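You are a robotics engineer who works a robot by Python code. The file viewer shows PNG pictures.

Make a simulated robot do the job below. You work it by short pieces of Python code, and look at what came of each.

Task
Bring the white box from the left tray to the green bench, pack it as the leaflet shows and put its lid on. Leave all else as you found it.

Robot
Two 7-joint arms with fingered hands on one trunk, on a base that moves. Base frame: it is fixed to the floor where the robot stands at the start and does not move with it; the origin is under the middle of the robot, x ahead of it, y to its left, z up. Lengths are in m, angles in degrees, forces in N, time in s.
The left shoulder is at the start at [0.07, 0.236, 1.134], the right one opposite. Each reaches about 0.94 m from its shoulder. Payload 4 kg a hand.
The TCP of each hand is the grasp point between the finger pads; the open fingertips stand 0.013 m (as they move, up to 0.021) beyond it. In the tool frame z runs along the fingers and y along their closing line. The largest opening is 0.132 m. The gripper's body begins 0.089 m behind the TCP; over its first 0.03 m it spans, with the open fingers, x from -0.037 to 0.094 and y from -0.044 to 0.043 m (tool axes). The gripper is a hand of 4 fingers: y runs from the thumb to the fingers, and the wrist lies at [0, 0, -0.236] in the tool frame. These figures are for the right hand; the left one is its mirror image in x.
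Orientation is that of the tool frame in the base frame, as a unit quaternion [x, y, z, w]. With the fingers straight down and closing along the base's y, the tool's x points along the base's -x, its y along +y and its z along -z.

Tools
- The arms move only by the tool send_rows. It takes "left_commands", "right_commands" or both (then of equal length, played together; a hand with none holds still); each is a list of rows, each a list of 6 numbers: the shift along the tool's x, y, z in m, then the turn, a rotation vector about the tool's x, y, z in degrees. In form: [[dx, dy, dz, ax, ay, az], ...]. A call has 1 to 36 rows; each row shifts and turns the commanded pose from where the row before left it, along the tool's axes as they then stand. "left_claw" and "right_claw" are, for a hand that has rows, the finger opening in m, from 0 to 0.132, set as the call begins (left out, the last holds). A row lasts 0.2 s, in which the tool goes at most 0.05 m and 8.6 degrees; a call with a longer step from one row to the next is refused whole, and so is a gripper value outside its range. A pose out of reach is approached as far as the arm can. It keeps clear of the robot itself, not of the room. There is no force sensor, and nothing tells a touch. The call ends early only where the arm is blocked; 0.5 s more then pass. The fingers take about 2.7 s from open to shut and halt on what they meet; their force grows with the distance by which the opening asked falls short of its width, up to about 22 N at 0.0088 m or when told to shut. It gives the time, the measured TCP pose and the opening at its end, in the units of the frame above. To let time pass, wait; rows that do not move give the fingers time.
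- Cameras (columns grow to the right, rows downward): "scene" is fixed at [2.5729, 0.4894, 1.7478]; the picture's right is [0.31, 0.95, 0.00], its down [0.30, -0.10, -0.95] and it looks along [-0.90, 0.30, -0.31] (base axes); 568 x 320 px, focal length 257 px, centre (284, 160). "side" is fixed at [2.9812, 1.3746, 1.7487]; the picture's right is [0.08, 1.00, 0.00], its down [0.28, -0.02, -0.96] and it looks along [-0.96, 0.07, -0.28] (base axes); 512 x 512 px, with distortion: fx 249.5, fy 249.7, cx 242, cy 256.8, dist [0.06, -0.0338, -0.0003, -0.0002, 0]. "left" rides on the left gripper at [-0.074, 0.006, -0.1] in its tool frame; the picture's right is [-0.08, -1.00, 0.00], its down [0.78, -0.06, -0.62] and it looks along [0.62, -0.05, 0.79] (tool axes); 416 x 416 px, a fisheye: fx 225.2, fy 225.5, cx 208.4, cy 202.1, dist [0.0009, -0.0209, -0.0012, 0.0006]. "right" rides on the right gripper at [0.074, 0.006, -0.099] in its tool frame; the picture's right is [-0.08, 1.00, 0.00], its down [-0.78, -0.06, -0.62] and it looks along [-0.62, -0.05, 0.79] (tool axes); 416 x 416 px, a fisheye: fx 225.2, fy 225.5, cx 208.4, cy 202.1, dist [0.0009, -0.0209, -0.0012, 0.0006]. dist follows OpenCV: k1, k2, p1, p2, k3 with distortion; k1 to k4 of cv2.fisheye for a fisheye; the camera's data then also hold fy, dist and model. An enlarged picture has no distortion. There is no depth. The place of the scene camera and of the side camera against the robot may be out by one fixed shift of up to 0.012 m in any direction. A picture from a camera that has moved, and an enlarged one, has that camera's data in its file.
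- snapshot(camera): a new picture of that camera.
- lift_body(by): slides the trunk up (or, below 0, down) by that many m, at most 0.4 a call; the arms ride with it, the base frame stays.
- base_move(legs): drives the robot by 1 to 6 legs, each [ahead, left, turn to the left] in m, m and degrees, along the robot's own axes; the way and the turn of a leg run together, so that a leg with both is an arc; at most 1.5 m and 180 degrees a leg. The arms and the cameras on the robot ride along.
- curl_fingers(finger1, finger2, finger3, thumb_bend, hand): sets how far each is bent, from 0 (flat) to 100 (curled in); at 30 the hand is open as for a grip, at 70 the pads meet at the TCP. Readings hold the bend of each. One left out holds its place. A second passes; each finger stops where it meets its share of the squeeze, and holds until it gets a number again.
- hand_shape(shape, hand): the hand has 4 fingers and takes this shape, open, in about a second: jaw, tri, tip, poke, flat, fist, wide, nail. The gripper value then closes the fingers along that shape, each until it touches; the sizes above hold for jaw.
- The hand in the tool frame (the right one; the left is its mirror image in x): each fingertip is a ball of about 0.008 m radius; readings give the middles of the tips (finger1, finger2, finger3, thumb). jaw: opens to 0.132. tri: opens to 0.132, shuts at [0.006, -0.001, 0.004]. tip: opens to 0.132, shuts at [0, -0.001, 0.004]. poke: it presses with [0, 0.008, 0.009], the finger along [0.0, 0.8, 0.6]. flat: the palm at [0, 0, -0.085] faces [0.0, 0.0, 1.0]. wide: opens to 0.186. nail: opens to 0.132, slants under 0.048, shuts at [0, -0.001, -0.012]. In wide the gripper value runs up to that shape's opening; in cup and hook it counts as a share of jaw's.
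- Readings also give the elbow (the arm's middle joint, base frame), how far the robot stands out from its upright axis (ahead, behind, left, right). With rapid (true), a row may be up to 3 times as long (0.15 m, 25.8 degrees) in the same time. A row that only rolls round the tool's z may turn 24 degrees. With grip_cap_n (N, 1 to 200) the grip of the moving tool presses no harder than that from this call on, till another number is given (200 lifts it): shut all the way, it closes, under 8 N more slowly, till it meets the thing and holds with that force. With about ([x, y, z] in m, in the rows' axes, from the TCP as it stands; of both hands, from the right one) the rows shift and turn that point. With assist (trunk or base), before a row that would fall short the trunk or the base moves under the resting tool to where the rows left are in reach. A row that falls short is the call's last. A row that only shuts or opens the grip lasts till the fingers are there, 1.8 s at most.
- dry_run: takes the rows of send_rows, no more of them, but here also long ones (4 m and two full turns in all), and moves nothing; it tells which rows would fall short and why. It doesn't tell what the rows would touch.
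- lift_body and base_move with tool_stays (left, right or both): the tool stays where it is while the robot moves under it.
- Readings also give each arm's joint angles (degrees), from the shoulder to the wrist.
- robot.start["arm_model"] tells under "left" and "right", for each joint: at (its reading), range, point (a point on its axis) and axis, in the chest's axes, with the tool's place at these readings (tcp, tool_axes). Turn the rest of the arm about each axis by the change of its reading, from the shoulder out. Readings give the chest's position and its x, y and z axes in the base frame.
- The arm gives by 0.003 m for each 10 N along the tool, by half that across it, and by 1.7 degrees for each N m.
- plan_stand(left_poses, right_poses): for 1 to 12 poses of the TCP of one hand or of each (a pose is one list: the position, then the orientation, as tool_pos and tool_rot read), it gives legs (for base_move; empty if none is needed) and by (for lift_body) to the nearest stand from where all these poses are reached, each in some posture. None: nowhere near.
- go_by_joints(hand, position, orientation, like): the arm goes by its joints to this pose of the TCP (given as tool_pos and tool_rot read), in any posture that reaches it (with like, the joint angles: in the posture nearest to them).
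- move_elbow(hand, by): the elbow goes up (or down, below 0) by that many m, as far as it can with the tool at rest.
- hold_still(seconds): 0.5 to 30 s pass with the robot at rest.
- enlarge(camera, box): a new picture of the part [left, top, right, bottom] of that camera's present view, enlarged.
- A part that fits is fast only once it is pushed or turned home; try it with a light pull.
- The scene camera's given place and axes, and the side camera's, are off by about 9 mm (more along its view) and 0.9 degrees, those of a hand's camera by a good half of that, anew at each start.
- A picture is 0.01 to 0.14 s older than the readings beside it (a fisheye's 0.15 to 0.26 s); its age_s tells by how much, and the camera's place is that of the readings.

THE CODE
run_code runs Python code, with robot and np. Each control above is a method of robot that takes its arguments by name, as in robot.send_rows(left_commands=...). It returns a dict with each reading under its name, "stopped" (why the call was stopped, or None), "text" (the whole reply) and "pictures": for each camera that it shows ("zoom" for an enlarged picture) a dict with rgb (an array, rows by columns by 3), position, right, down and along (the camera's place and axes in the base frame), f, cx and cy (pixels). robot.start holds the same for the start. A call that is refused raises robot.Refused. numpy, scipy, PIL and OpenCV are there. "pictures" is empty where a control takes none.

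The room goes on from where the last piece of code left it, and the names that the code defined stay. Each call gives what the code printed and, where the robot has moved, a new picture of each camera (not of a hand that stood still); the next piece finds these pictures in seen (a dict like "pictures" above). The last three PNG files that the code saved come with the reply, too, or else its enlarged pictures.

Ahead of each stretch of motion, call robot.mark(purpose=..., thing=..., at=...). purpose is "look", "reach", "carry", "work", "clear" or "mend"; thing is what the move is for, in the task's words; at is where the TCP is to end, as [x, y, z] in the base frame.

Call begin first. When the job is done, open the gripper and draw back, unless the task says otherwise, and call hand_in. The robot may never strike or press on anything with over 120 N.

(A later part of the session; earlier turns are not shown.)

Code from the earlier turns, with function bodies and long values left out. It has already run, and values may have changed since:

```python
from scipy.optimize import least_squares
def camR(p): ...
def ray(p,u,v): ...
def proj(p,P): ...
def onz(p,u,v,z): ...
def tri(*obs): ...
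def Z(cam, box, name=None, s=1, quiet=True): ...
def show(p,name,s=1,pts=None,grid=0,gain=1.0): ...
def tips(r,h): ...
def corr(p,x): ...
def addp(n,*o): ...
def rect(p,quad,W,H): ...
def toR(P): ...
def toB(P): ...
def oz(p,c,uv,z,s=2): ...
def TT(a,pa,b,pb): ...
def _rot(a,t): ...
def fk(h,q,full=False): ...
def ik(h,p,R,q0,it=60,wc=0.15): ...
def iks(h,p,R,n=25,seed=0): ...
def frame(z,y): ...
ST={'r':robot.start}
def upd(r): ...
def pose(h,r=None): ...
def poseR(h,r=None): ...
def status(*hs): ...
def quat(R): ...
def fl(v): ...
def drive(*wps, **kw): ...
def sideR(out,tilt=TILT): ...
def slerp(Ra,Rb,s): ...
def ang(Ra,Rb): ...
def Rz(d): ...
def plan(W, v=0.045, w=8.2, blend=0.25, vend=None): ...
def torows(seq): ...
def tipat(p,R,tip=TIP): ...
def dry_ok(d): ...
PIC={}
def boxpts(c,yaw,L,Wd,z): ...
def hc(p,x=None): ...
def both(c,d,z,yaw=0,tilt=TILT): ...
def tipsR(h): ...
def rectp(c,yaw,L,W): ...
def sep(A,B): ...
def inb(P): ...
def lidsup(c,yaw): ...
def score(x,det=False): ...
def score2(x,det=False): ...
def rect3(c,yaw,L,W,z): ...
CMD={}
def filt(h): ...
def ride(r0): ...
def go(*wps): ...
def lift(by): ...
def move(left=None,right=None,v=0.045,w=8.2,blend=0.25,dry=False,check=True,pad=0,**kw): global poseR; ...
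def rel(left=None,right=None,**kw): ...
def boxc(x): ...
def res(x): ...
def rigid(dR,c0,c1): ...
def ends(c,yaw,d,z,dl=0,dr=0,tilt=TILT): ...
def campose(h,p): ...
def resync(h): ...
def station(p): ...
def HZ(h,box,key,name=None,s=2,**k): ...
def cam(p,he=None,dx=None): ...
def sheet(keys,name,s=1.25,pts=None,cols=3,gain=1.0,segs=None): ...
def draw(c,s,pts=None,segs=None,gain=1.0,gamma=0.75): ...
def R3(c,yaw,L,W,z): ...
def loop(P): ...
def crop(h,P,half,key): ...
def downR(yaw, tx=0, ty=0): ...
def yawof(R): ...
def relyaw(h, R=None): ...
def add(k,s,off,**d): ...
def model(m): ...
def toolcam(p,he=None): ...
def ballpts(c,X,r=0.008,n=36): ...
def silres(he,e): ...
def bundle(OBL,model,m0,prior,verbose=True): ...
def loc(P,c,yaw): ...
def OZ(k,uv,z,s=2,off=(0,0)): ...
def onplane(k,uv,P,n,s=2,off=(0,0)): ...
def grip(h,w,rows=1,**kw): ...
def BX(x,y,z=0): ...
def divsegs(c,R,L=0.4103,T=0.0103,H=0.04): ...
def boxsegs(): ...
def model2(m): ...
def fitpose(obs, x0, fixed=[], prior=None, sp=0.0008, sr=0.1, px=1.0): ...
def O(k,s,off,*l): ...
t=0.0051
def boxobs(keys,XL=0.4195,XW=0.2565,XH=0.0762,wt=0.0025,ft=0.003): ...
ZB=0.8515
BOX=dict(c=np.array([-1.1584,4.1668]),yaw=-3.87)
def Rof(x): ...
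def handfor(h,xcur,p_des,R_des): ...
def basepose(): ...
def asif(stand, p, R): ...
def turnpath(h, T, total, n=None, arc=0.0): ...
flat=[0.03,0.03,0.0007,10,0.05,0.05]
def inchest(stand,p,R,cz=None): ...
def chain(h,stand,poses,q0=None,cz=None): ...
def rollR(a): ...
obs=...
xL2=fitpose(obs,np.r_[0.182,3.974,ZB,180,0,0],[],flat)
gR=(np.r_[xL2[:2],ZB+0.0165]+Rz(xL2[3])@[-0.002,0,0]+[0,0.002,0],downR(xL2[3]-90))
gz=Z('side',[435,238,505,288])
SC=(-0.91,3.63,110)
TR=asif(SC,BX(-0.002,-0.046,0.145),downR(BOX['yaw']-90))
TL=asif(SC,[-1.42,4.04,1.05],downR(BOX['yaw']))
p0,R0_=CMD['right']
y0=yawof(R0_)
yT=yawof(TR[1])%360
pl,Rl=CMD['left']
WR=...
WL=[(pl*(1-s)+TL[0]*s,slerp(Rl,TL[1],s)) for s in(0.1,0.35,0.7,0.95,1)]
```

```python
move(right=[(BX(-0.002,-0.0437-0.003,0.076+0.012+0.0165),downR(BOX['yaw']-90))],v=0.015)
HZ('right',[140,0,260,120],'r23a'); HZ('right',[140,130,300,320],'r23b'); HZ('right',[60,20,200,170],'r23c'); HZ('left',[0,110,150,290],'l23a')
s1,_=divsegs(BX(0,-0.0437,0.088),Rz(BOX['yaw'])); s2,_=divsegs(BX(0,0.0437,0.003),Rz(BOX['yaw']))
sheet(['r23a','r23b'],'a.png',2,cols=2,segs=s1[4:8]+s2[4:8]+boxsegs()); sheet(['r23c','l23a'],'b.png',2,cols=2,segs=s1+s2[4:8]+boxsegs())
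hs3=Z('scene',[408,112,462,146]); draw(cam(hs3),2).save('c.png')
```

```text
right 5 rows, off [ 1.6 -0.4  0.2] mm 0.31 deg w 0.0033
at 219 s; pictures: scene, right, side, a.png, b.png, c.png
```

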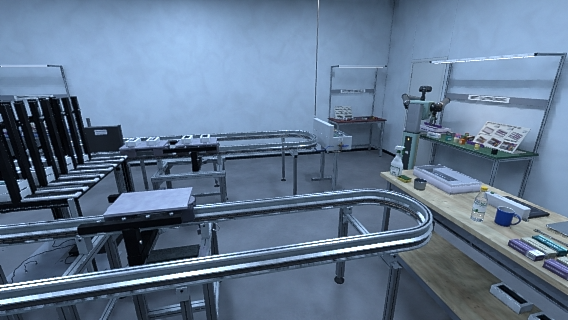

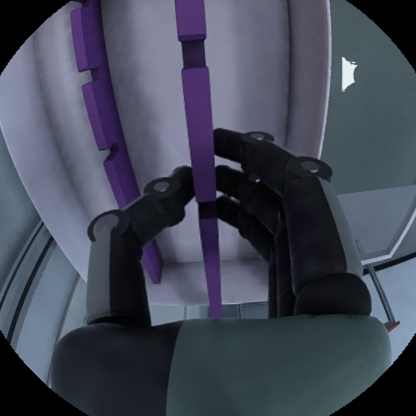

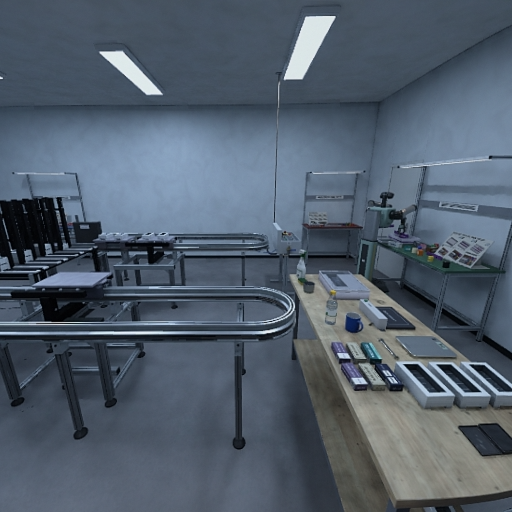

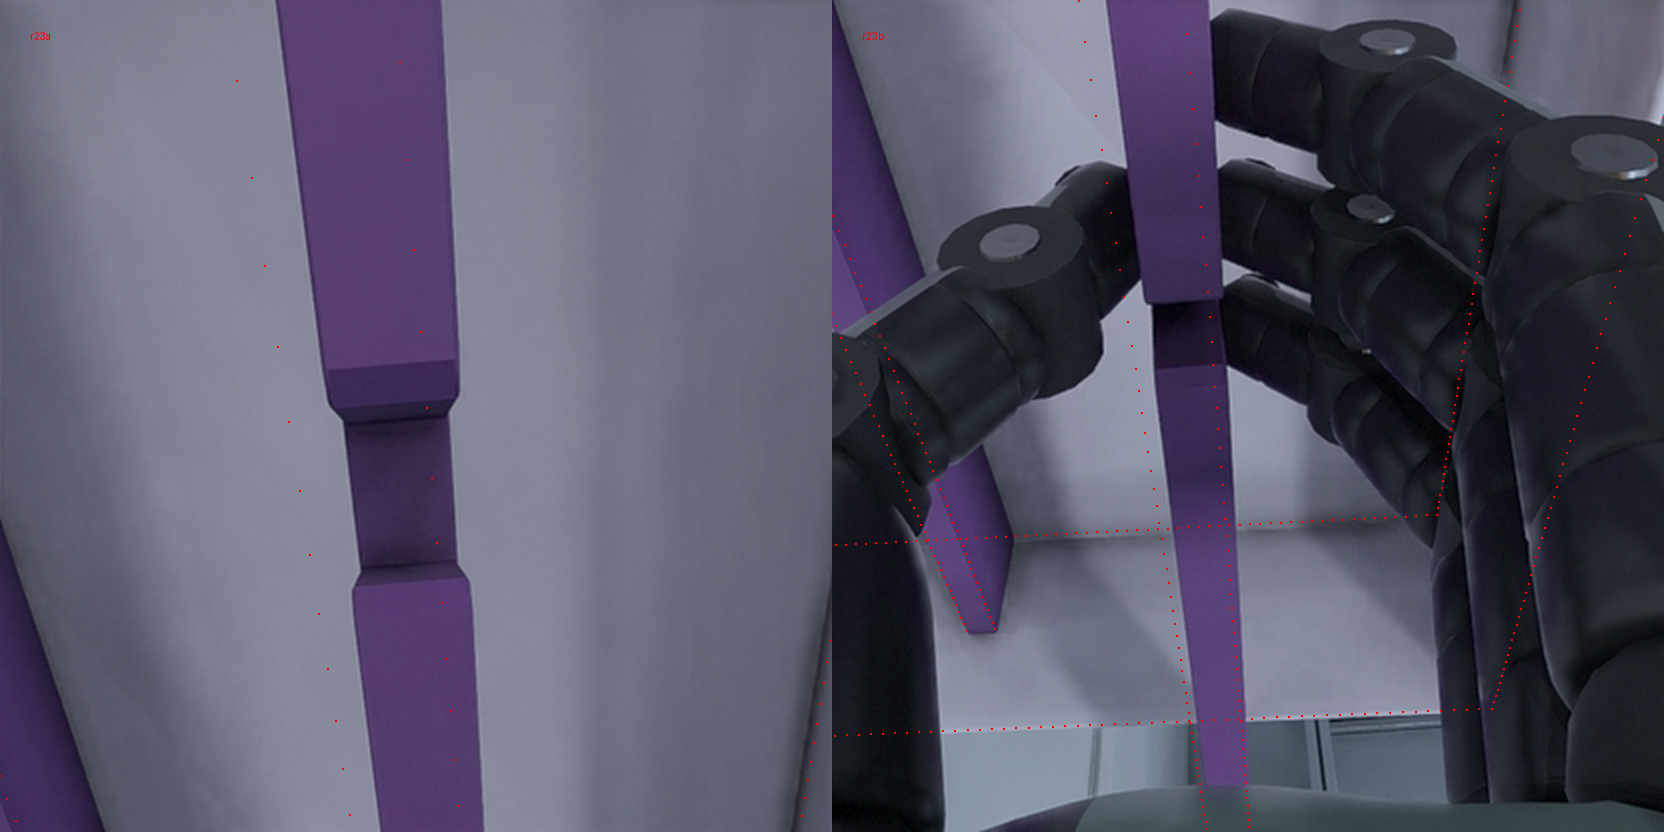

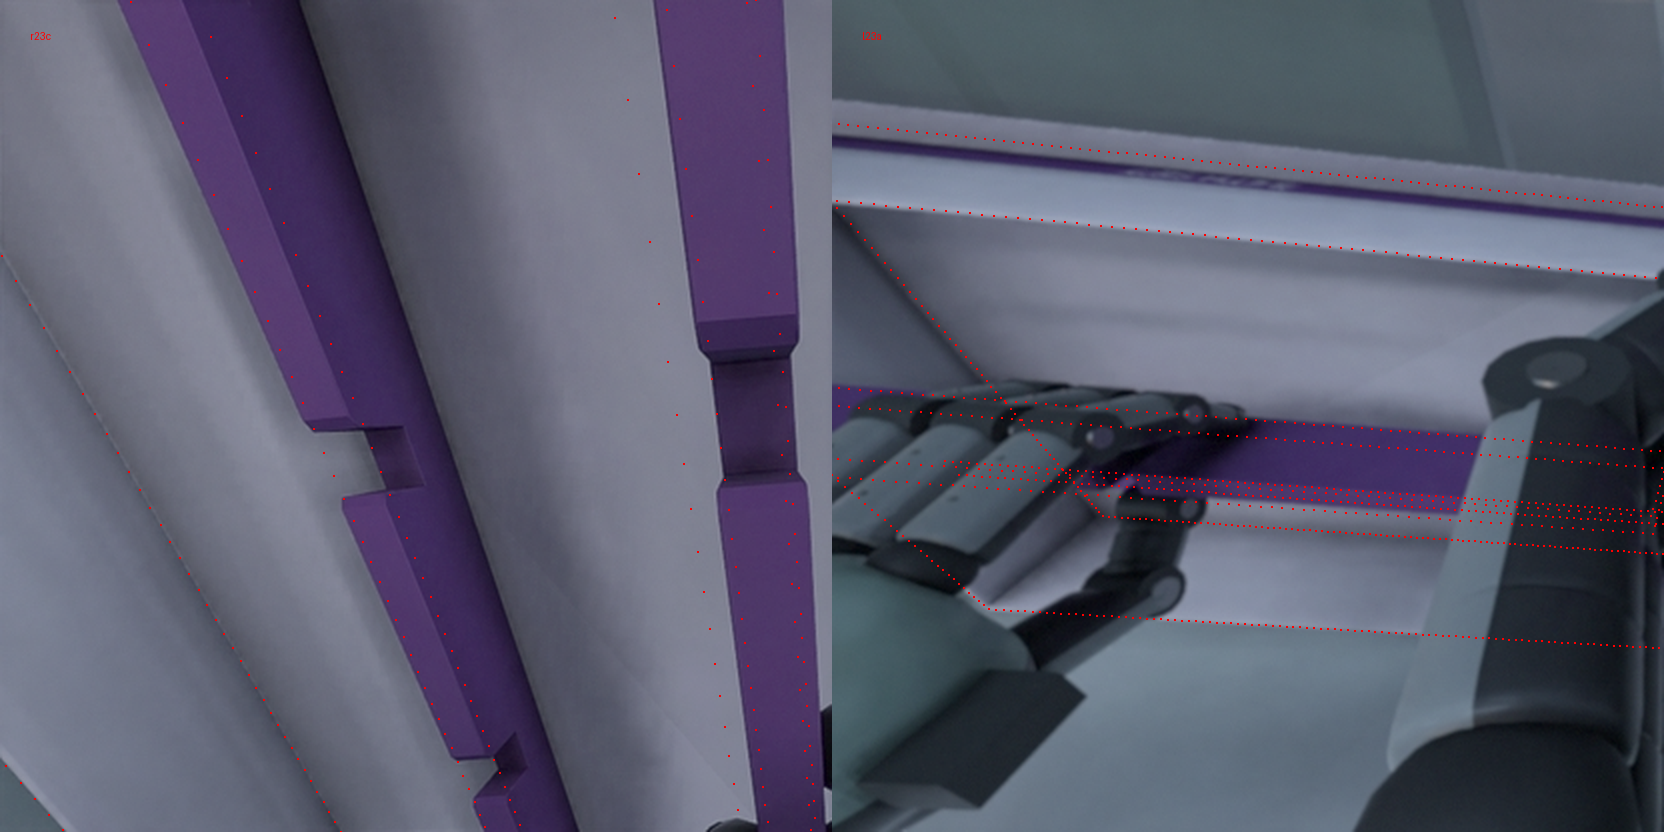

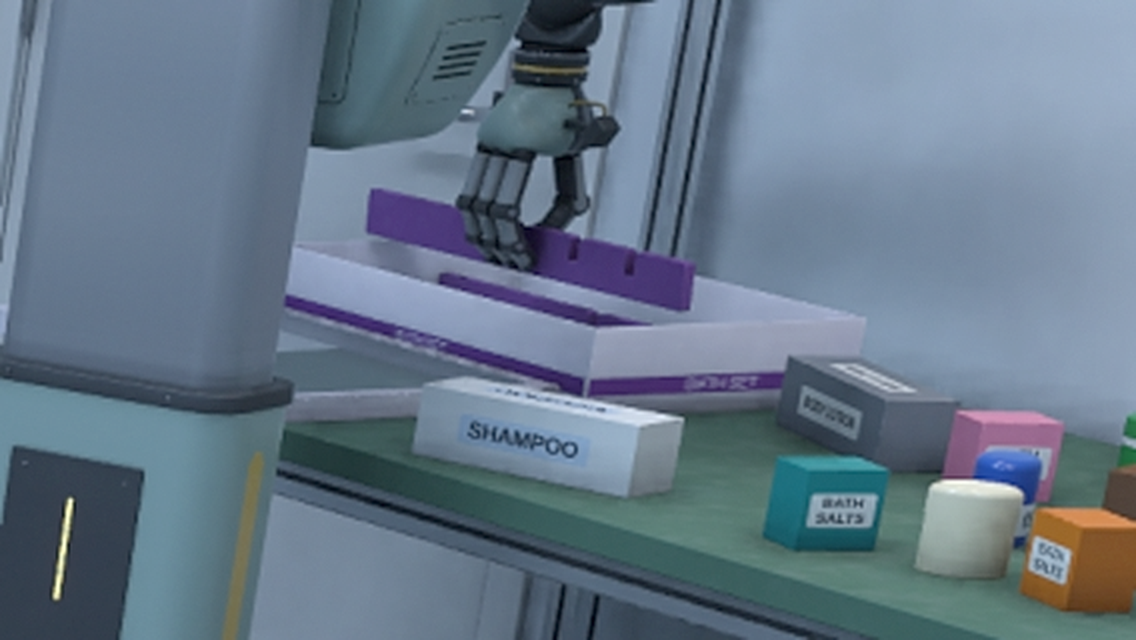

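```python
s1_,s2_,s3_=-0.002,0.0695,0.139; hw=0.0058; ch=0.0078
o2=O('r23a',2,0,((326,370),(s2_+ch,t,0.04)),((455,359),(s2_+ch,-t,0.04)),((331,406),(s2_+hw,t,0.038)),((459,396),(s2_+hw,-t,0.038)),((345,423),(s2_+hw,t,0.02)),((449,414),(s2_+hw,-t,0.02)),((353,591),(s2_-ch,t,0.04)),((471,583),(s2_-ch,-t,0.04)))
o2+=O('r23b',2,832,((1145,303),(s1_+hw,t,0.038)),((1223,299),(s1_+hw,-t,0.038)),((1157,387),(s1_-ch,t,0.04)),((1228,383),(s1_-ch,-t,0.04)),((1155,369),(s1_-hw,t,0.038)),((1227,365),(s1_-hw,-t,0.038)))
o1=O('r23c',2,0,((304,420),(s2_+ch,t,0.04)),((348,417),(s2_+ch,-t,0.04)),((403,427),(s2_+hw,-t,0.02)),((424,487),(s2_-hw,-t,0.02)),((343,509),(s2_-ch,t,0.04)),((386,503),(s2_-ch,-t,0.04)),((516,734),(s1_+hw,-t,0.02)),((527,767),(s1_-hw,-t,0.02)))
o1+=O('r23b',2,832,((969,634),(-0.2036,t,0.04)),((996,632),(-0.2036,-t,0.04)))
x1=fitpose(o1,np.r_[BX(0,0.0437,0.003),BOX['yaw'],0,0],[],[0.01,0.01,0.0005,3,0.05,0.05],sp=1e-5,sr=1e-3); print('L1',loc(x1[:3],BOX['c'],BOX['yaw']),x1[3]-BOX['yaw'])
x2=fitpose(o2,np.r_[BX(0,-0.0437,0.088),BOX['yaw'],0,0],[],[0.01,0.01,0.003,3,1,5],sp=1e-5,sr=1e-3,px=1.5); print('L2',loc(x2[:3],BOX['c'],BOX['yaw']),x2[3]-BOX['yaw'])
sheet(['r23a','r23b'],'a.png',2,cols=2,segs=divsegs(x2[:3],Rof(x2))[0][4:8]+divsegs(x1[:3],Rof(x1))[0][4:8])
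im=draw(cam(hs3),2,segs=divsegs(x2[:3],Rof(x2))[0]+boxsegs()); im.save('b.png')
```

```text
pose [-1.1562  4.2111  0.8554 -3.426   0.024  -0.0011] sd [0.0001 0.0003 0.0005 0.1217 0.0511 0.05  ] 
 res [-1.   0.4  1.2 -0.7 -0.2 -0.3  0.5  0.1 -0.5  1.   0.6  1.7 -0.9 -2.3  0.4 -0.5 -0.3 -1.1  0.3 -0.8]
L1 [-0.0008  0.0444  0.0039] 0.4440178479896697
pose [-1.1617  4.1229  0.9401 -4.2232  1.7681  2.6666] sd [0.0003 0.0005 0.0003 0.1549 0.6401 0.7091] 
 res [-1.6 -1.5  1.4 -1.8 -1.  -0.4  0.3 -0.8 -0.4  1.7  1.   1.6 -0.1  8.   0.6  7.3 -0.4 -1.5  0.5 -2.4 -1.   0.9  0.8  0.1 -0.8 -0.2  0.5 -1. ]
L2 [-0.0003 -0.044   0.0886] -0.353204898657701
at 219 s; pictures: a.png, b.png
```

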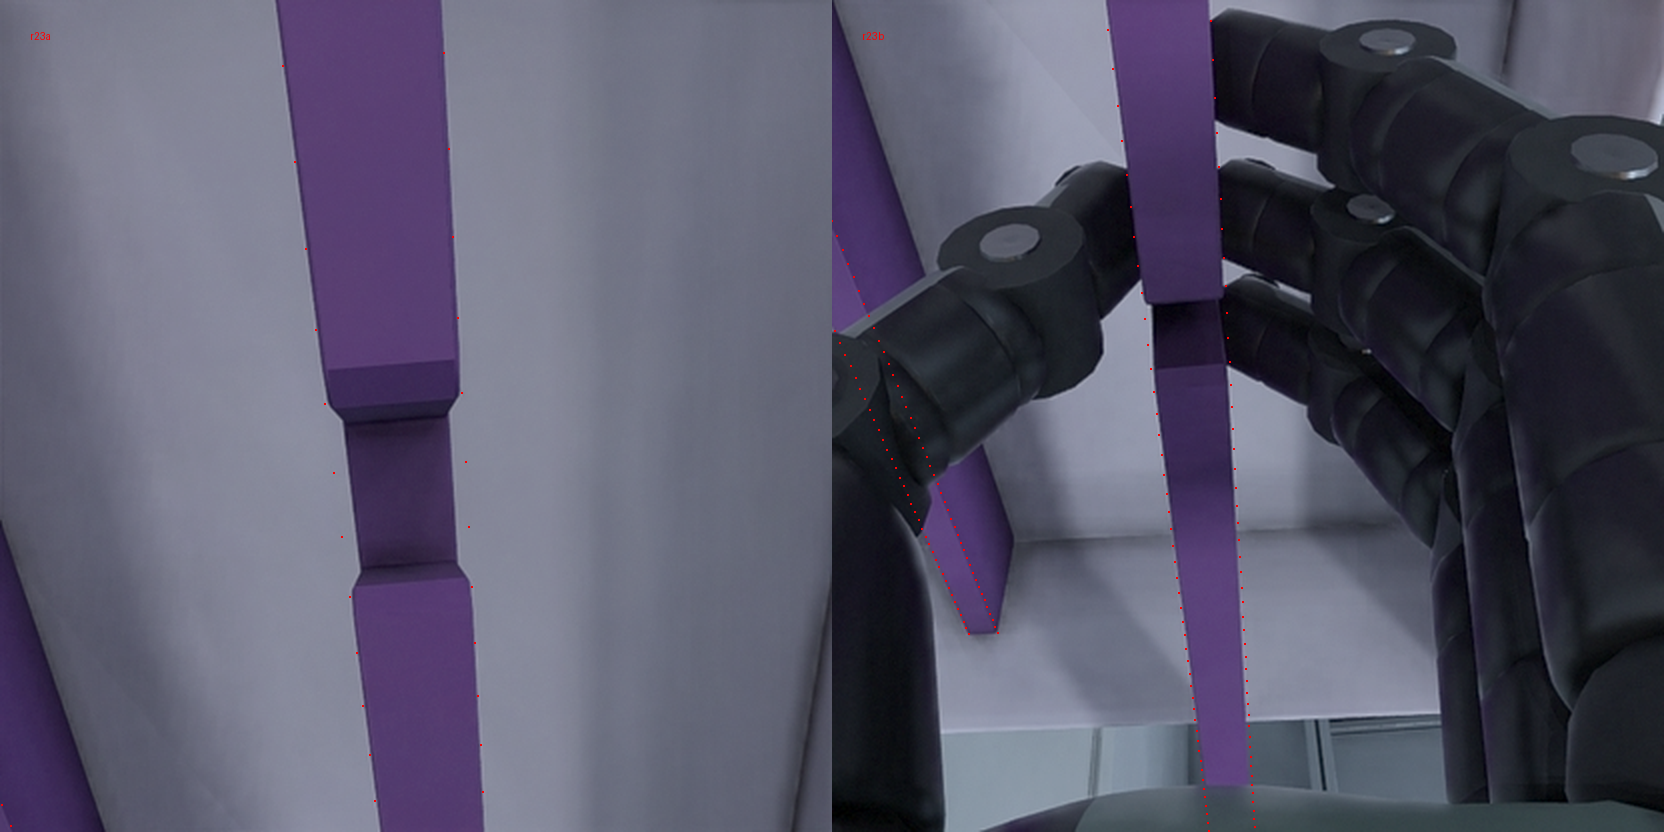

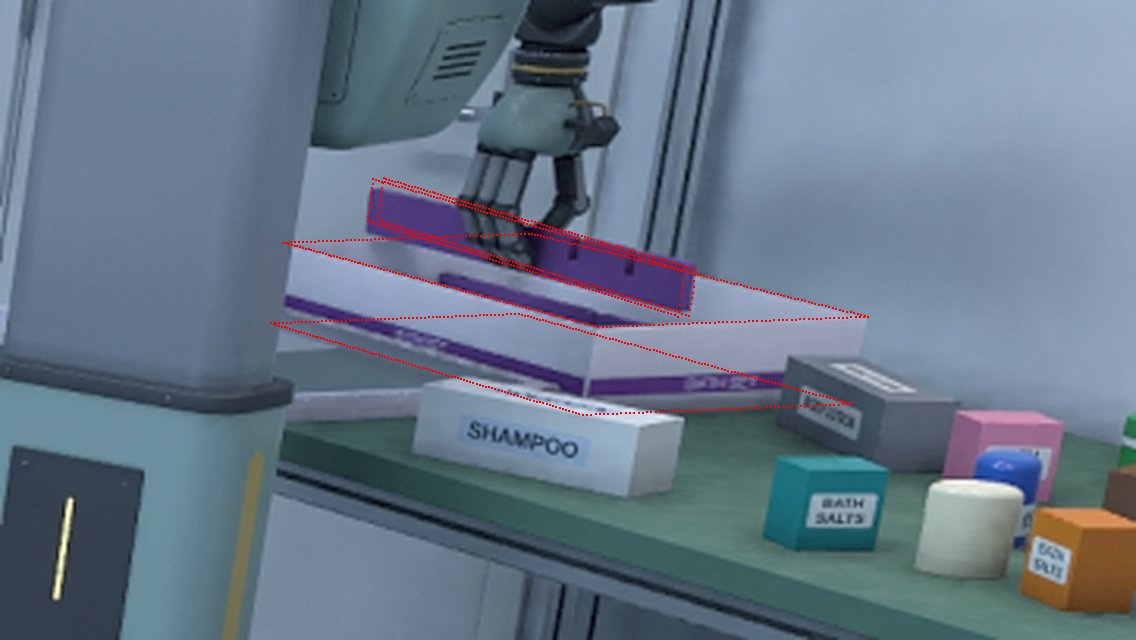

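```python
o2[6]=(o2[6][0],o2[6][1],(s2_-hw,t,0.038)); o2[7]=(o2[7][0],o2[7][1],(s2_-hw,-t,0.038))
x2=fitpose(o2,np.r_[BX(0,-0.0437,0.088),BOX['yaw'],0,0],[],[0.01,0.01,0.003,3,0.2,5],sp=1e-5,sr=1e-3,px=1.5); print('L2',loc(x2[:3],BOX['c'],BOX['yaw']),x2[3]-BOX['yaw'])
T1=handfor('right',x2,BX(-0.0004,-0.0435,0.070),Rz(BOX['yaw']+0.1)); T2=handfor('right',x2,BX(-0.0004,-0.0435,0.009),Rz(BOX['yaw']+0.1))
move(right=[T1,T2],v=[0.008,0.02],w=2)
HZ('right',[140,0,260,120],'r24a'); HZ('right',[140,130,300,320],'r24b'); HZ('right',[10,40,150,210],'r24c')
s1,_=divsegs(BX(0,-0.0437,0.009),Rz(BOX['yaw']))
sheet(['r24a','r24b'],'a.png',2,cols=2,segs=s1[4:8]+s2[4:8]+boxsegs()); sheet(['r24c'],'b.png',2,cols=2,segs=s1+s2+boxsegs())
```

```text
pose [-1.161   4.1229  0.94   -4.3497  0.0584  2.7095] sd [0.0001 0.0005 0.0003 0.1562 0.1836 0.7874] 
 res [-1.8 -0.2  2.3 -0.5 -1.2  0.8  1.1  0.4 -0.8  0.3  1.4  0.2 -0.8  0.5  0.3 -0.3 -0.3 -0.6  0.6 -1.6 -0.9  1.   0.7  0.2 -0.8 -0.   0.5 -0.8]
L2 [ 0.0004 -0.044   0.0885] -0.4797154099218899
right 7 rows, off [-0.2 -0.8 -1. ] mm 0.26 deg w 0.0033
at 220 s; pictures: scene, right, side, a.png, b.png
```

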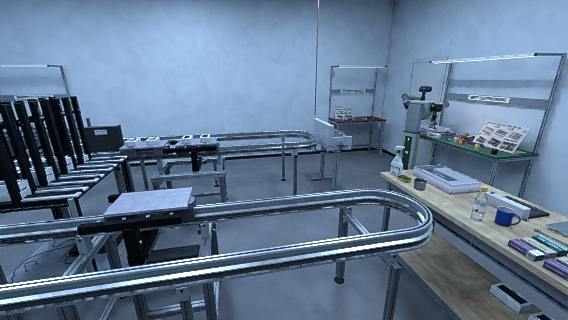

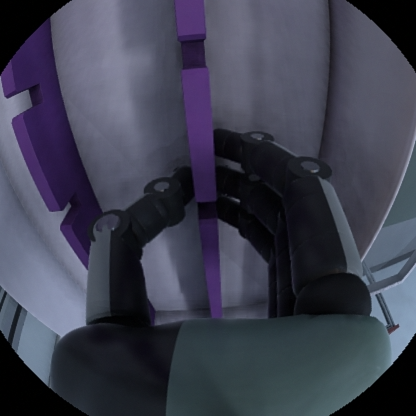

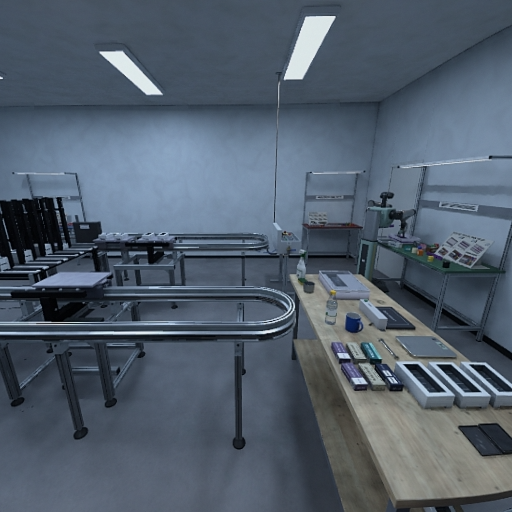

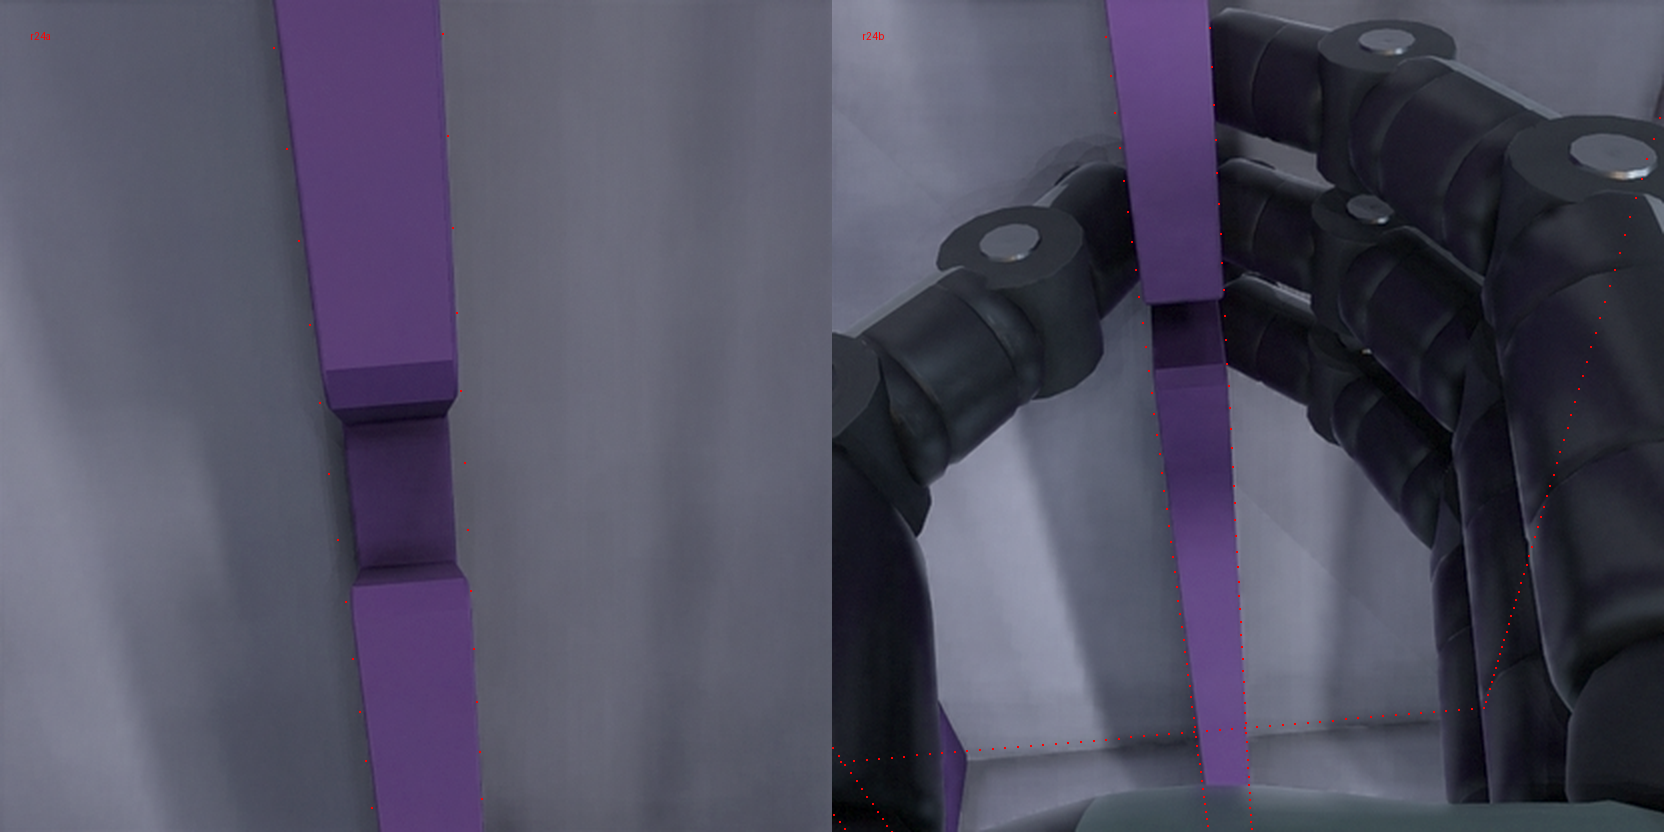

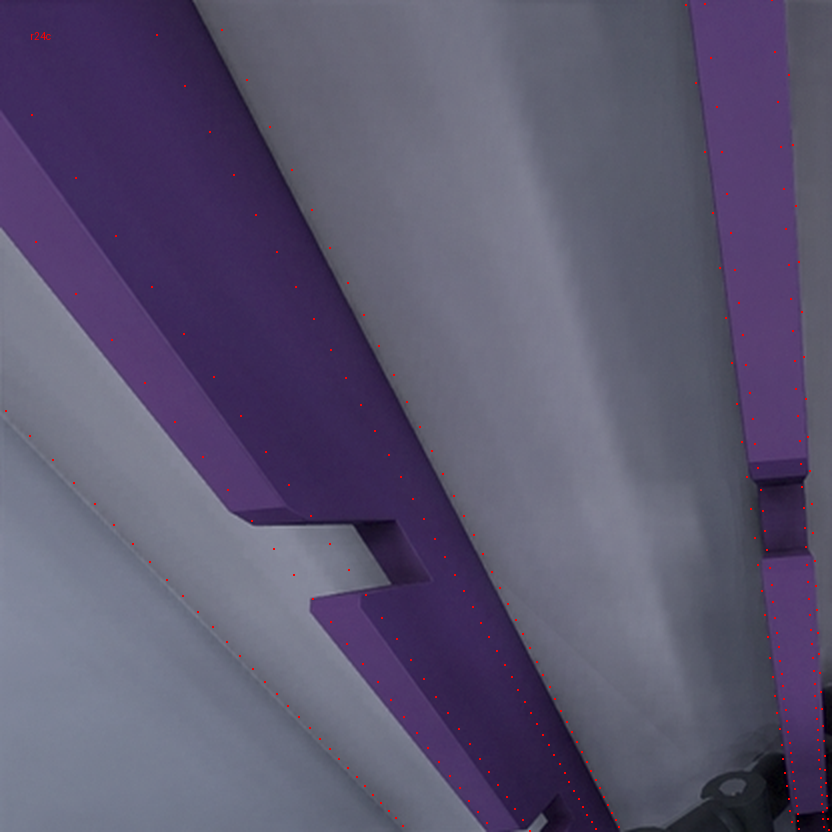

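```python
rel(right=[0,0.0003,-0.0066],v=0.004)
robot.mark(purpose='clear',thing='long divider',at=fl(toB(BX(0.25,0,0.19))))
grip('right',0.036)
p0,R0_=CMD['right']
robot.mark(purpose='carry',thing='cross divider',at=fl(toB(BX(-0.002,0,0.035))))
pl,Rl=CMD['left']
OBR=(BX(0.235,0.0,0.20),downR(BOX['yaw']-90))
HL_=(BX(-0.002+0.003,0,0.076+0.014+0.032),downR(BOX['yaw']))
WR=[(p0+[0,0,0.095],R0_),(BX(0.13,-0.02,0.17),R0_),OBR]; WL=[(pl,Rl),(BX(-0.12,-0.05,0.17),HL_[1]),HL_]
S=move(right=WR,left=WL,v=[0.03,0.04,0.03],dry=True)
if dry_ok(ST['dry']): move(right=WR,left=WL,v=[0.03,0.04,0.03],right_claw=0.036); status()
```

```text
right 3 rows, off [0.3 0.6 2.1] mm 0.23 deg w 0.0033
right w 0.035 [59.0, 59.0, 59.0, 59.0] [[0.0233, 0.0263, 0.0048], [0.0009, 0.0265, 0.0048], [-0.0233, 0.0255, 0.006], [0.0001, -0.0277, 0.0042]]
14 rows; every row is in reach
left 14 rows, off [0.7 0.7 0.3] mm 0.33 deg w 0.0052
right 14 rows, off [ 0.7  0.5 -1.7] mm 0.12 deg w 0.035
t 226.8 base(room) [-0.9197  3.6139] 110.65 chest z 1.3014
left [-1.1567  4.1675  0.9738] y [ 0.9975 -0.0711 -0.0018] z [-0.0015  0.0042 -1.    ] w 0.0052 bend [70.0, 70.0, 70.0, 68.0] 
    q [103.2, 5.0, -116.4, 72.7, -69.3, 19.6, 43.4] elb [-1.2862  3.9179  1.3651]
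right [-0.9233  4.1515  1.0498] y [-0.0669 -0.9978  0.0002] z [-0.002 -0.    -1.   ] w 0.035 bend [59.0, 59.0, 59.0, 59.0] 
    q [121.8, 34.7, -121.5, 111.4, -69.1, 19.3, 7.7] elb [-0.6533  4.0779  1.4503]
at 227 s; pictures: scene, right, left, side
```

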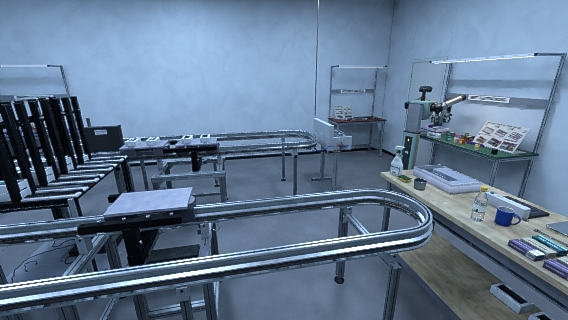

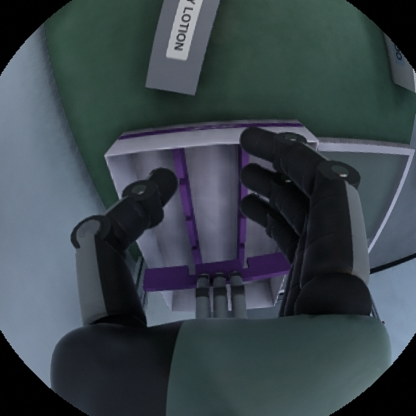

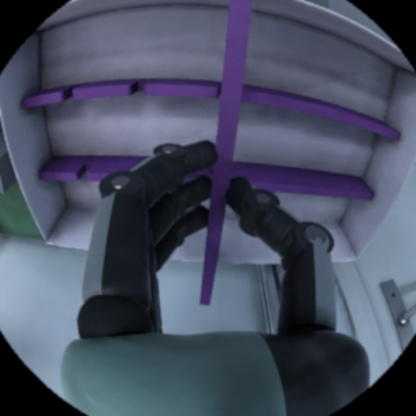

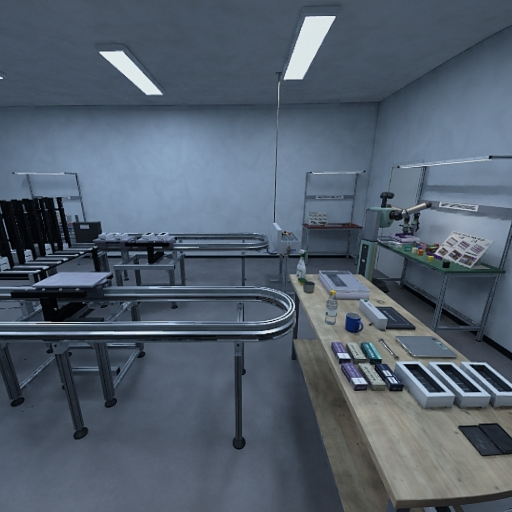

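```python
HZ('right',[135,235,225,315],'r25a'); HZ('right',[215,235,305,315],'r25b'); HZ('right',[150,135,270,265],'r25c')
HZ('left',[160,50,290,200],'l25a'); HZ('left',[150,190,280,320],'l25b'); HZ('left',[10,60,160,210],'l25c')
SL=0.2495
def shortsegs(c,R): return divsegs(c,R,L=SL)
RS=Rz(BOX['yaw']+90); s3,_=shortsegs(BX(-0.002,0,0.090),RS); s1,_=divsegs(BX(0,-0.0437,0.003),Rz(BOX['yaw']))
sheet(['r25a','r25b'],'a.png',2,cols=2,segs=s3+s1[4:8]+s2[4:8]); sheet(['l25a','l25b'],'b.png',2,cols=2,segs=s3[4:8]+s1[4:8]+s2[4:8]+boxsegs()); sheet(['r25c','l25c'],'c.png',2,cols=2,segs=s1[4:8]+s2[4:8]+boxsegs())
```

```text
at 227 s; pictures: a.png, b.png, c.png
```

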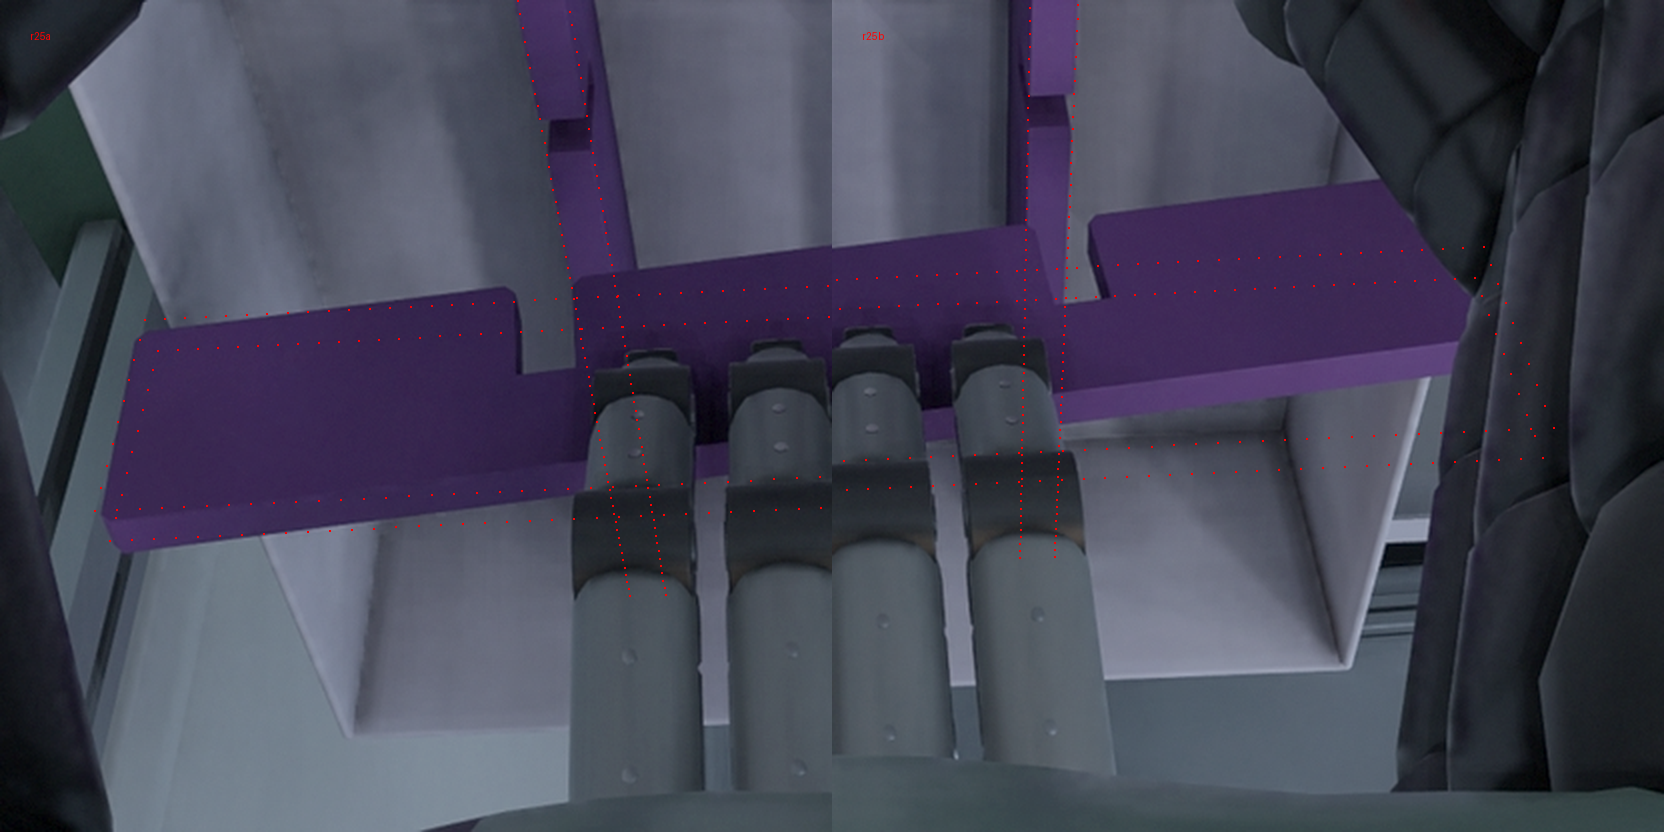

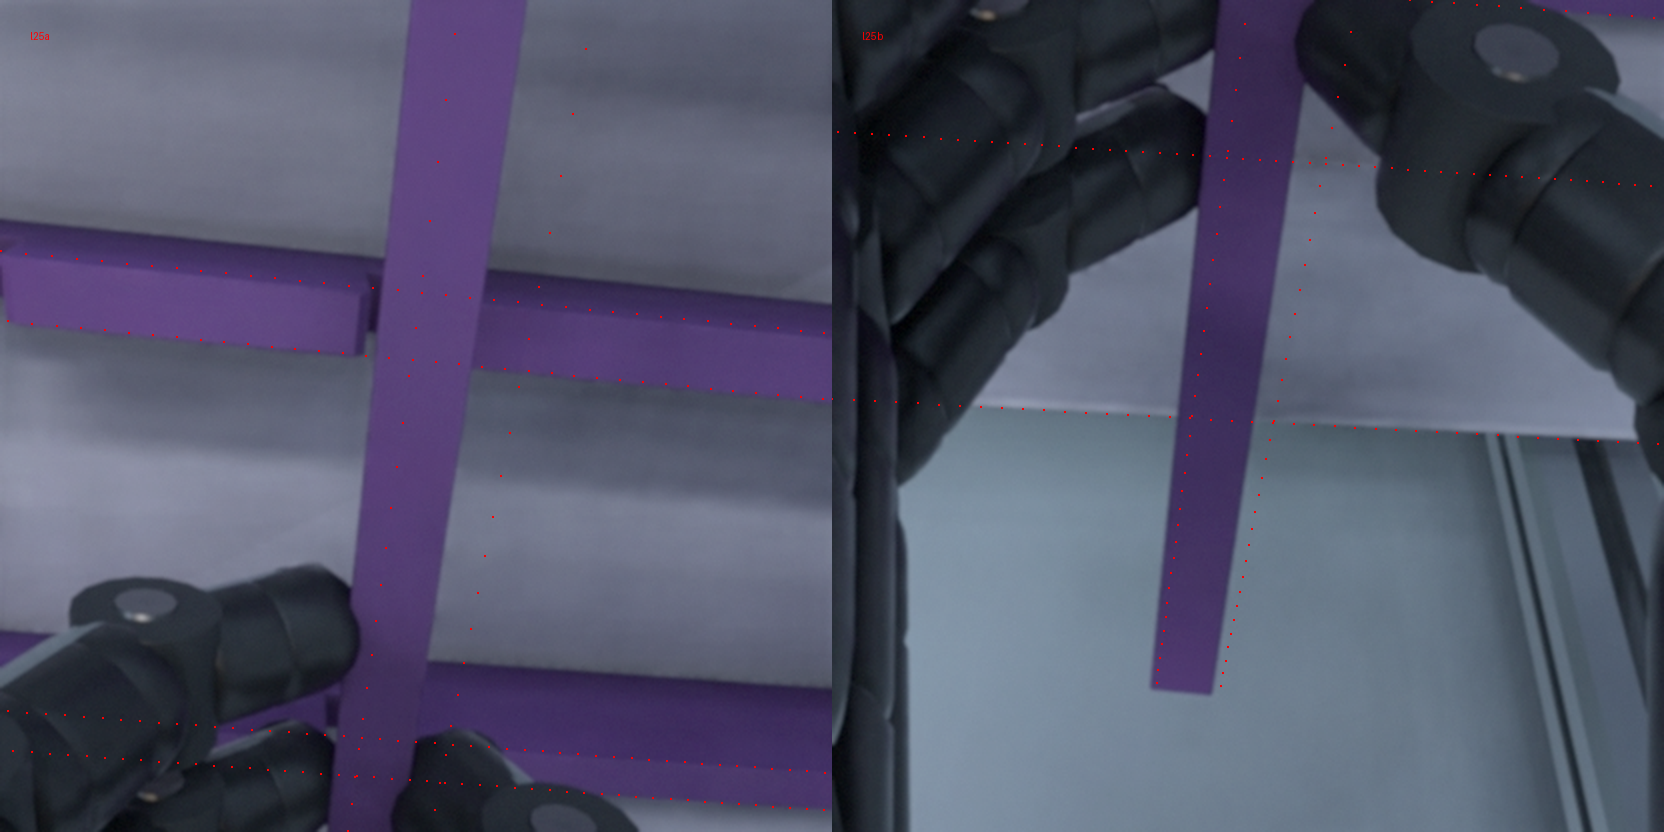

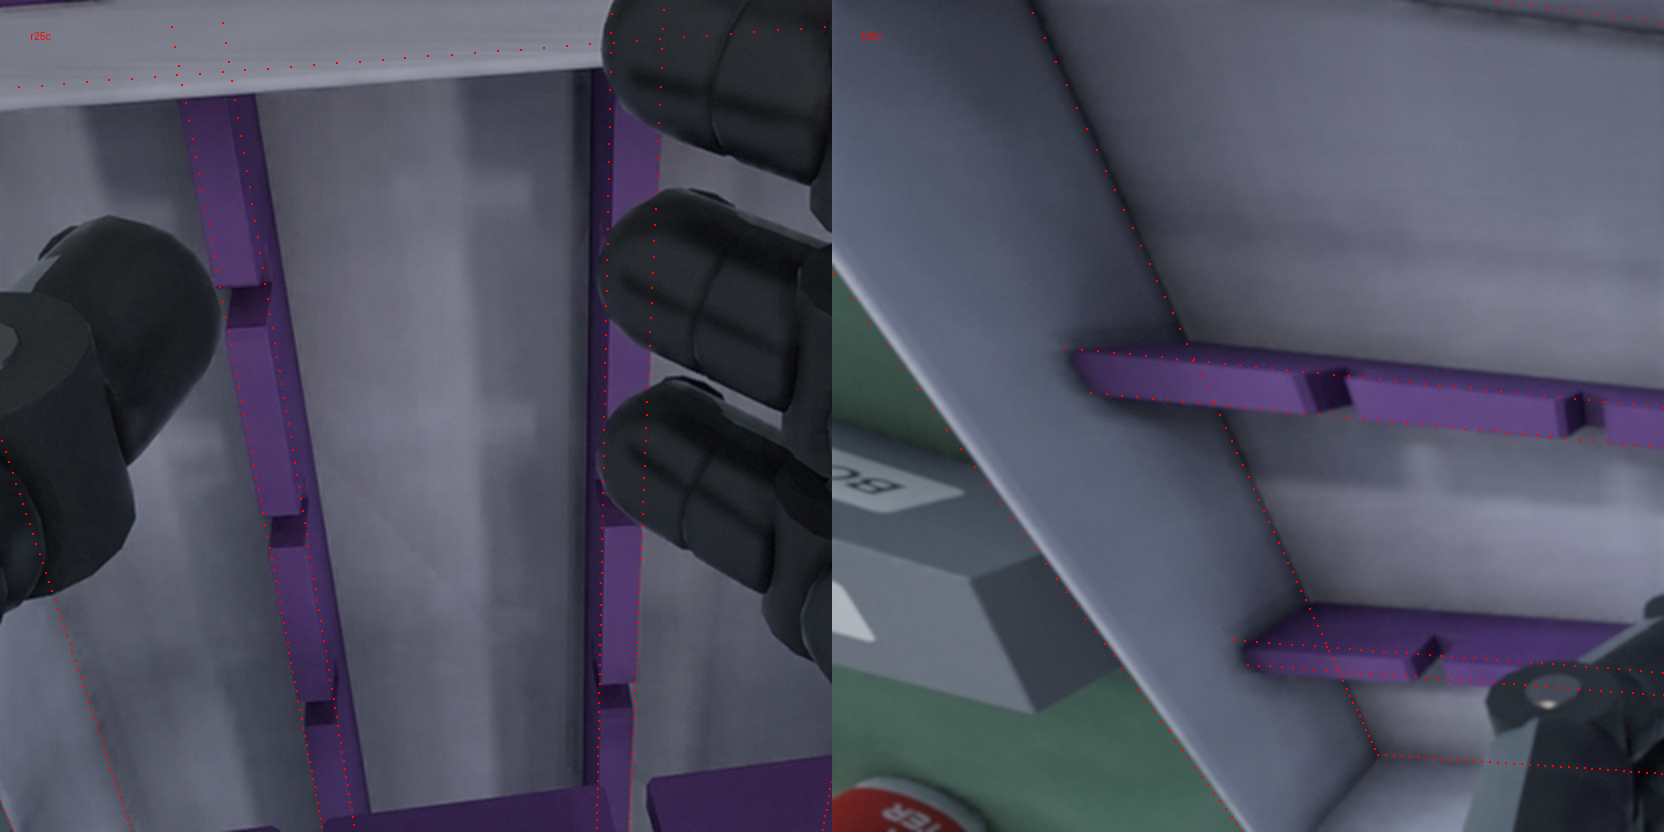

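```python
status()
def linres(c,uv,A,B):
    o,d=ray(c,*uv); n=np.cross(A-o,B-o); n/=np.linalg.norm(n); return np.array([c['f']*(d@n)*1.0])
def multifit(objs,obs,extra=None,sp=0.0008,sr=0.1,px=1.0,show_res=True):
    # objs: {name:(x0,prior)}; obs: (name,picture,pixel,point or (A,B) or function of extra)
    ns=list(objs); keys=sorted({o[1] for o in obs}); sk=sorted({station(PIC[k]) for k in keys}); e0,es=(np.array(extra[0]),np.array(extra[1])) if extra else (np.zeros(0),np.ones(0)); n=6*len(ns); ne=len(e0)
    X0=np.concatenate([objs[k][0] for k in ns]); PS=np.concatenate([objs[k][1] for k in ns])
    def parts(x):
        X={k:x[6*i:6*i+6] for i,k in enumerate(ns)}; RR={k:Rof(X[k]) for k in ns}; e=x[n:n+ne]; D=x[n+ne:].reshape(-1,6); cc={k:cam(k,None,D[sk.index(station(PIC[k]))]) for k in keys}; r=[]
        for nm,k,uv,P in obs:
            P=np.array(P(e) if callable(P) else P,float); W_=P@RR[nm].T+X[nm][:3]
            r.append((proj(cc[k],W_)[0]-uv)/px if P.ndim==1 else linres(cc[k],uv,*W_)/px)
        return r,D,e
    def res(x):
        r,D,e=parts(x); return np.r_[np.concatenate(r),(D/([sp]*3+[sr]*3)).ravel(),(x[:n]-X0)/PS,(e-e0)/es]
    s=least_squares(res,np.r_[X0,e0,np.zeros(6*len(sk))],loss='soft_l1',f_scale=2.0,x_scale='jac'); sd=np.sqrt(np.diag(np.linalg.pinv(s.jac.T@s.jac)))
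    r,D,e=parts(s.x); out={k:s.x[6*i:6*i+6] for i,k in enumerate(ns)}
    for i,k in enumerate(ns): print(k,'in box mm',(loc(out[k][:3],BOX['c'],BOX['yaw'])*1000).round(1),'yaw',round(out[k][3]-BOX['yaw'],2),'pitch,roll',out[k][4:].round(2),'sd',(sd[6*i:6*i+3]*1000).round(1),sd[6*i+3:6*i+6].round(2))
    if ne: print('extra',e,sd[n:n+ne])
    print('stations',[(k[0],(d[:3]*1000).round(1),d[3:].round(2)) for k,d in zip(sk,D)])
    if show_res: print('big',[(o[0],o[1],np.round(o[2]).tolist(),q.round(1).tolist()) for o,q in zip(obs,r) if np.abs(q).max()>2])
    return out,e,dict(zip(sk,D))
def Q(nm,k,s,off,*l): return [(nm,k,((u-off)/s,v/s),P) for (u,v),P in l]
t=0.005; s1_,s2_,s3_=-0.002,0.0692,0.140
# extra: half slot spacing, half length of the cross divider
sp_=lambda sg,dx,y,z:(lambda e:(sg*e[0]+dx,y,z)); en_=lambda sg,dx,y,z:(lambda e:(sg*e[1]+dx,y,z))
edge=lambda y,z:((-0.1,y,z),(0.1,y,z))
ob=Q('S','r25a',2,0,((521,376),sp_(1,hw,-t,0.02)),((578,367),sp_(1,-hw,-t,0.02)),((516,297),sp_(1,hw,-t,0.002)),((573,287),sp_(1,-hw,-t,0.002)),((134,341),en_(1,0,-t,0.002)),((101,512),en_(1,0,-t,0.038)),((300,310),edge(-t,0)),((300,494),edge(-t,0.04)),((300,529),edge(t,0.04)))
ob+=Q('S','r25b',2,832,((1057,306),sp_(-1,hw,-t,0.02)),((1111,298),sp_(-1,-hw,-t,0.02)),((1037,234),sp_(-1,hw,-t,0.002)),((1380,180),edge(-t,0)),((1430,376),edge(t,0.04)),((1440,344),edge(-t,0.04)))
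ob+=Q('S','l25b',2,832,((1150,688),en_(1,-0.002,-t,0.04)),((1213,695),en_(1,-0.002,t,0.04)))
ob+=Q('S','l25a',2,0,((412,0),edge(-t,0.04)),((526,0),edge(t,0.04)),((352,590),edge(-t,0.04)),((428,660),edge(t,0.04)))
ob+=Q('L1','r25a',2,0,((540,121),(s1_+hw+0.001,t,0.039)),((586,117),(s1_+hw+0.001,-t,0.039)),((550,153),(s1_-hw,t,0.038)),((591,150),(s1_-hw,-t,0.038)))
ob+=Q('L2','r25b',2,832,((1030,97),(s1_+hw+0.001,t,0.039)),((1074,94),(s1_+hw+0.001,-t,0.039)),((1029,128),(s1_-hw,t,0.038)),((1071,125),(s1_-hw,-t,0.038)))
ob+=Q('L1','r25c',2,0,((217,288),(s3_+hw,t,0.038)),((263,284),(s3_+hw,-t,0.038)),((227,328),(s3_-hw,t,0.038)),((267,325),(s3_-hw,-t,0.038)),((263,517),(s2_+hw+0.001,t,0.039)),((301,514),(s2_+hw+0.001,-t,0.039)),((271,548),(s2_-hw,t,0.038)),((304,545),(s2_-hw,-t,0.038)))
ob+=Q('L2','r25c',2,0,((607,527),(s2_-hw,t,0.038)),((641,525),(s2_-hw,-t,0.038)),((614,160),edge(t,0.04)),((659,160),edge(-t,0.04)))
ob+=Q('L2','l25a',2,0,((361,294),(s1_+ch,-t,0.04)),((355,356),(s1_+ch,t,0.04)),((8,323),(s2_-ch,t,0.04)),((820,398),edge(t,0.04)),((820,333),edge(-t,0.04)))
ob+=Q('L2','l25c',2,832,((1290,371),(s3_+ch,-t,0.04)),((1308,414),(s3_+ch,t,0.04)),((1554,398),(s2_+ch,-t,0.04)),((1565,437),(s2_+ch,t,0.04)))
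ob+=Q('L1','l25c',2,832,((1404,656),(s3_+ch,-t,0.04)),((1416,679),(s3_+ch,t,0.04)))
prL=[0.001,0.001,0.0005,0.3,0.05,0.05]
out,e,D=multifit({'L1':(np.r_[BX(0,0.044,0.003),BOX['yaw'],0,0],prL),'L2':(np.r_[BX(0,-0.0437,0.003),BOX['yaw'],0,0],prL),'S':(np.r_[BX(0,0,0.088),BOX['yaw']+90,0,0],[0.01,0.01,0.01,5,5,10])},ob,([0.044,0.1248],[0.001,0.001]))
```

```text
t 226.8 base(room) [-0.9197  3.6139] 110.65 chest z 1.3014
left [-1.1567  4.1675  0.9738] y [ 0.9975 -0.0711 -0.0018] z [-0.0015  0.0042 -1.    ] w 0.0052 bend [70.0, 70.0, 70.0, 68.0] 
    q [103.2, 5.0, -116.4, 72.7, -69.3, 19.6, 43.4] elb [-1.2862  3.9179  1.3651]
right [-0.9233  4.1515  1.0498] y [-0.0669 -0.9978  0.0002] z [-0.002 -0.    -1.   ] w 0.035 bend [59.0, 59.0, 59.0, 59.0] 
    q [121.8, 34.7, -121.5, 111.4, -69.1, 19.3, 7.7] elb [-0.6533  4.0779  1.4503]
L1 in box mm [-1.7 43.9  3. ] yaw 0.31 pitch,roll [0.02 0.  ] sd [0.6 0.5 0.4] [0.14 0.05 0.05]
L2 in box mm [ -0.5 -43.7   3.7] yaw -0.09 pitch,roll [0. 0.] sd [0.6 0.5 0.4] [0.11 0.05 0.05]
S in box mm [-0.3  1.9 82.1] yaw 90.35 pitch,roll [-4.8   2.16] sd [0.7 0.5 0.5] [0.12 0.16 0.68]
extra [0.0434 0.1244] [0.0002 0.0004]
stations [('left', array([ 0.9, -0. , -0.9]), array([-0.01, -0.04, -0.05])), ('right', array([ 0.3,  0. , -0.6]), array([ 0.01, -0.13,  0.01]))]
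big [('L2', 'l25a', [180.0, 147.0], [-0.7, -2.4]), ('L2', 'l25a', [4.0, 162.0], [7.8, 0.2])]
at 227 s; pictures: none, as the robot has not moved
```

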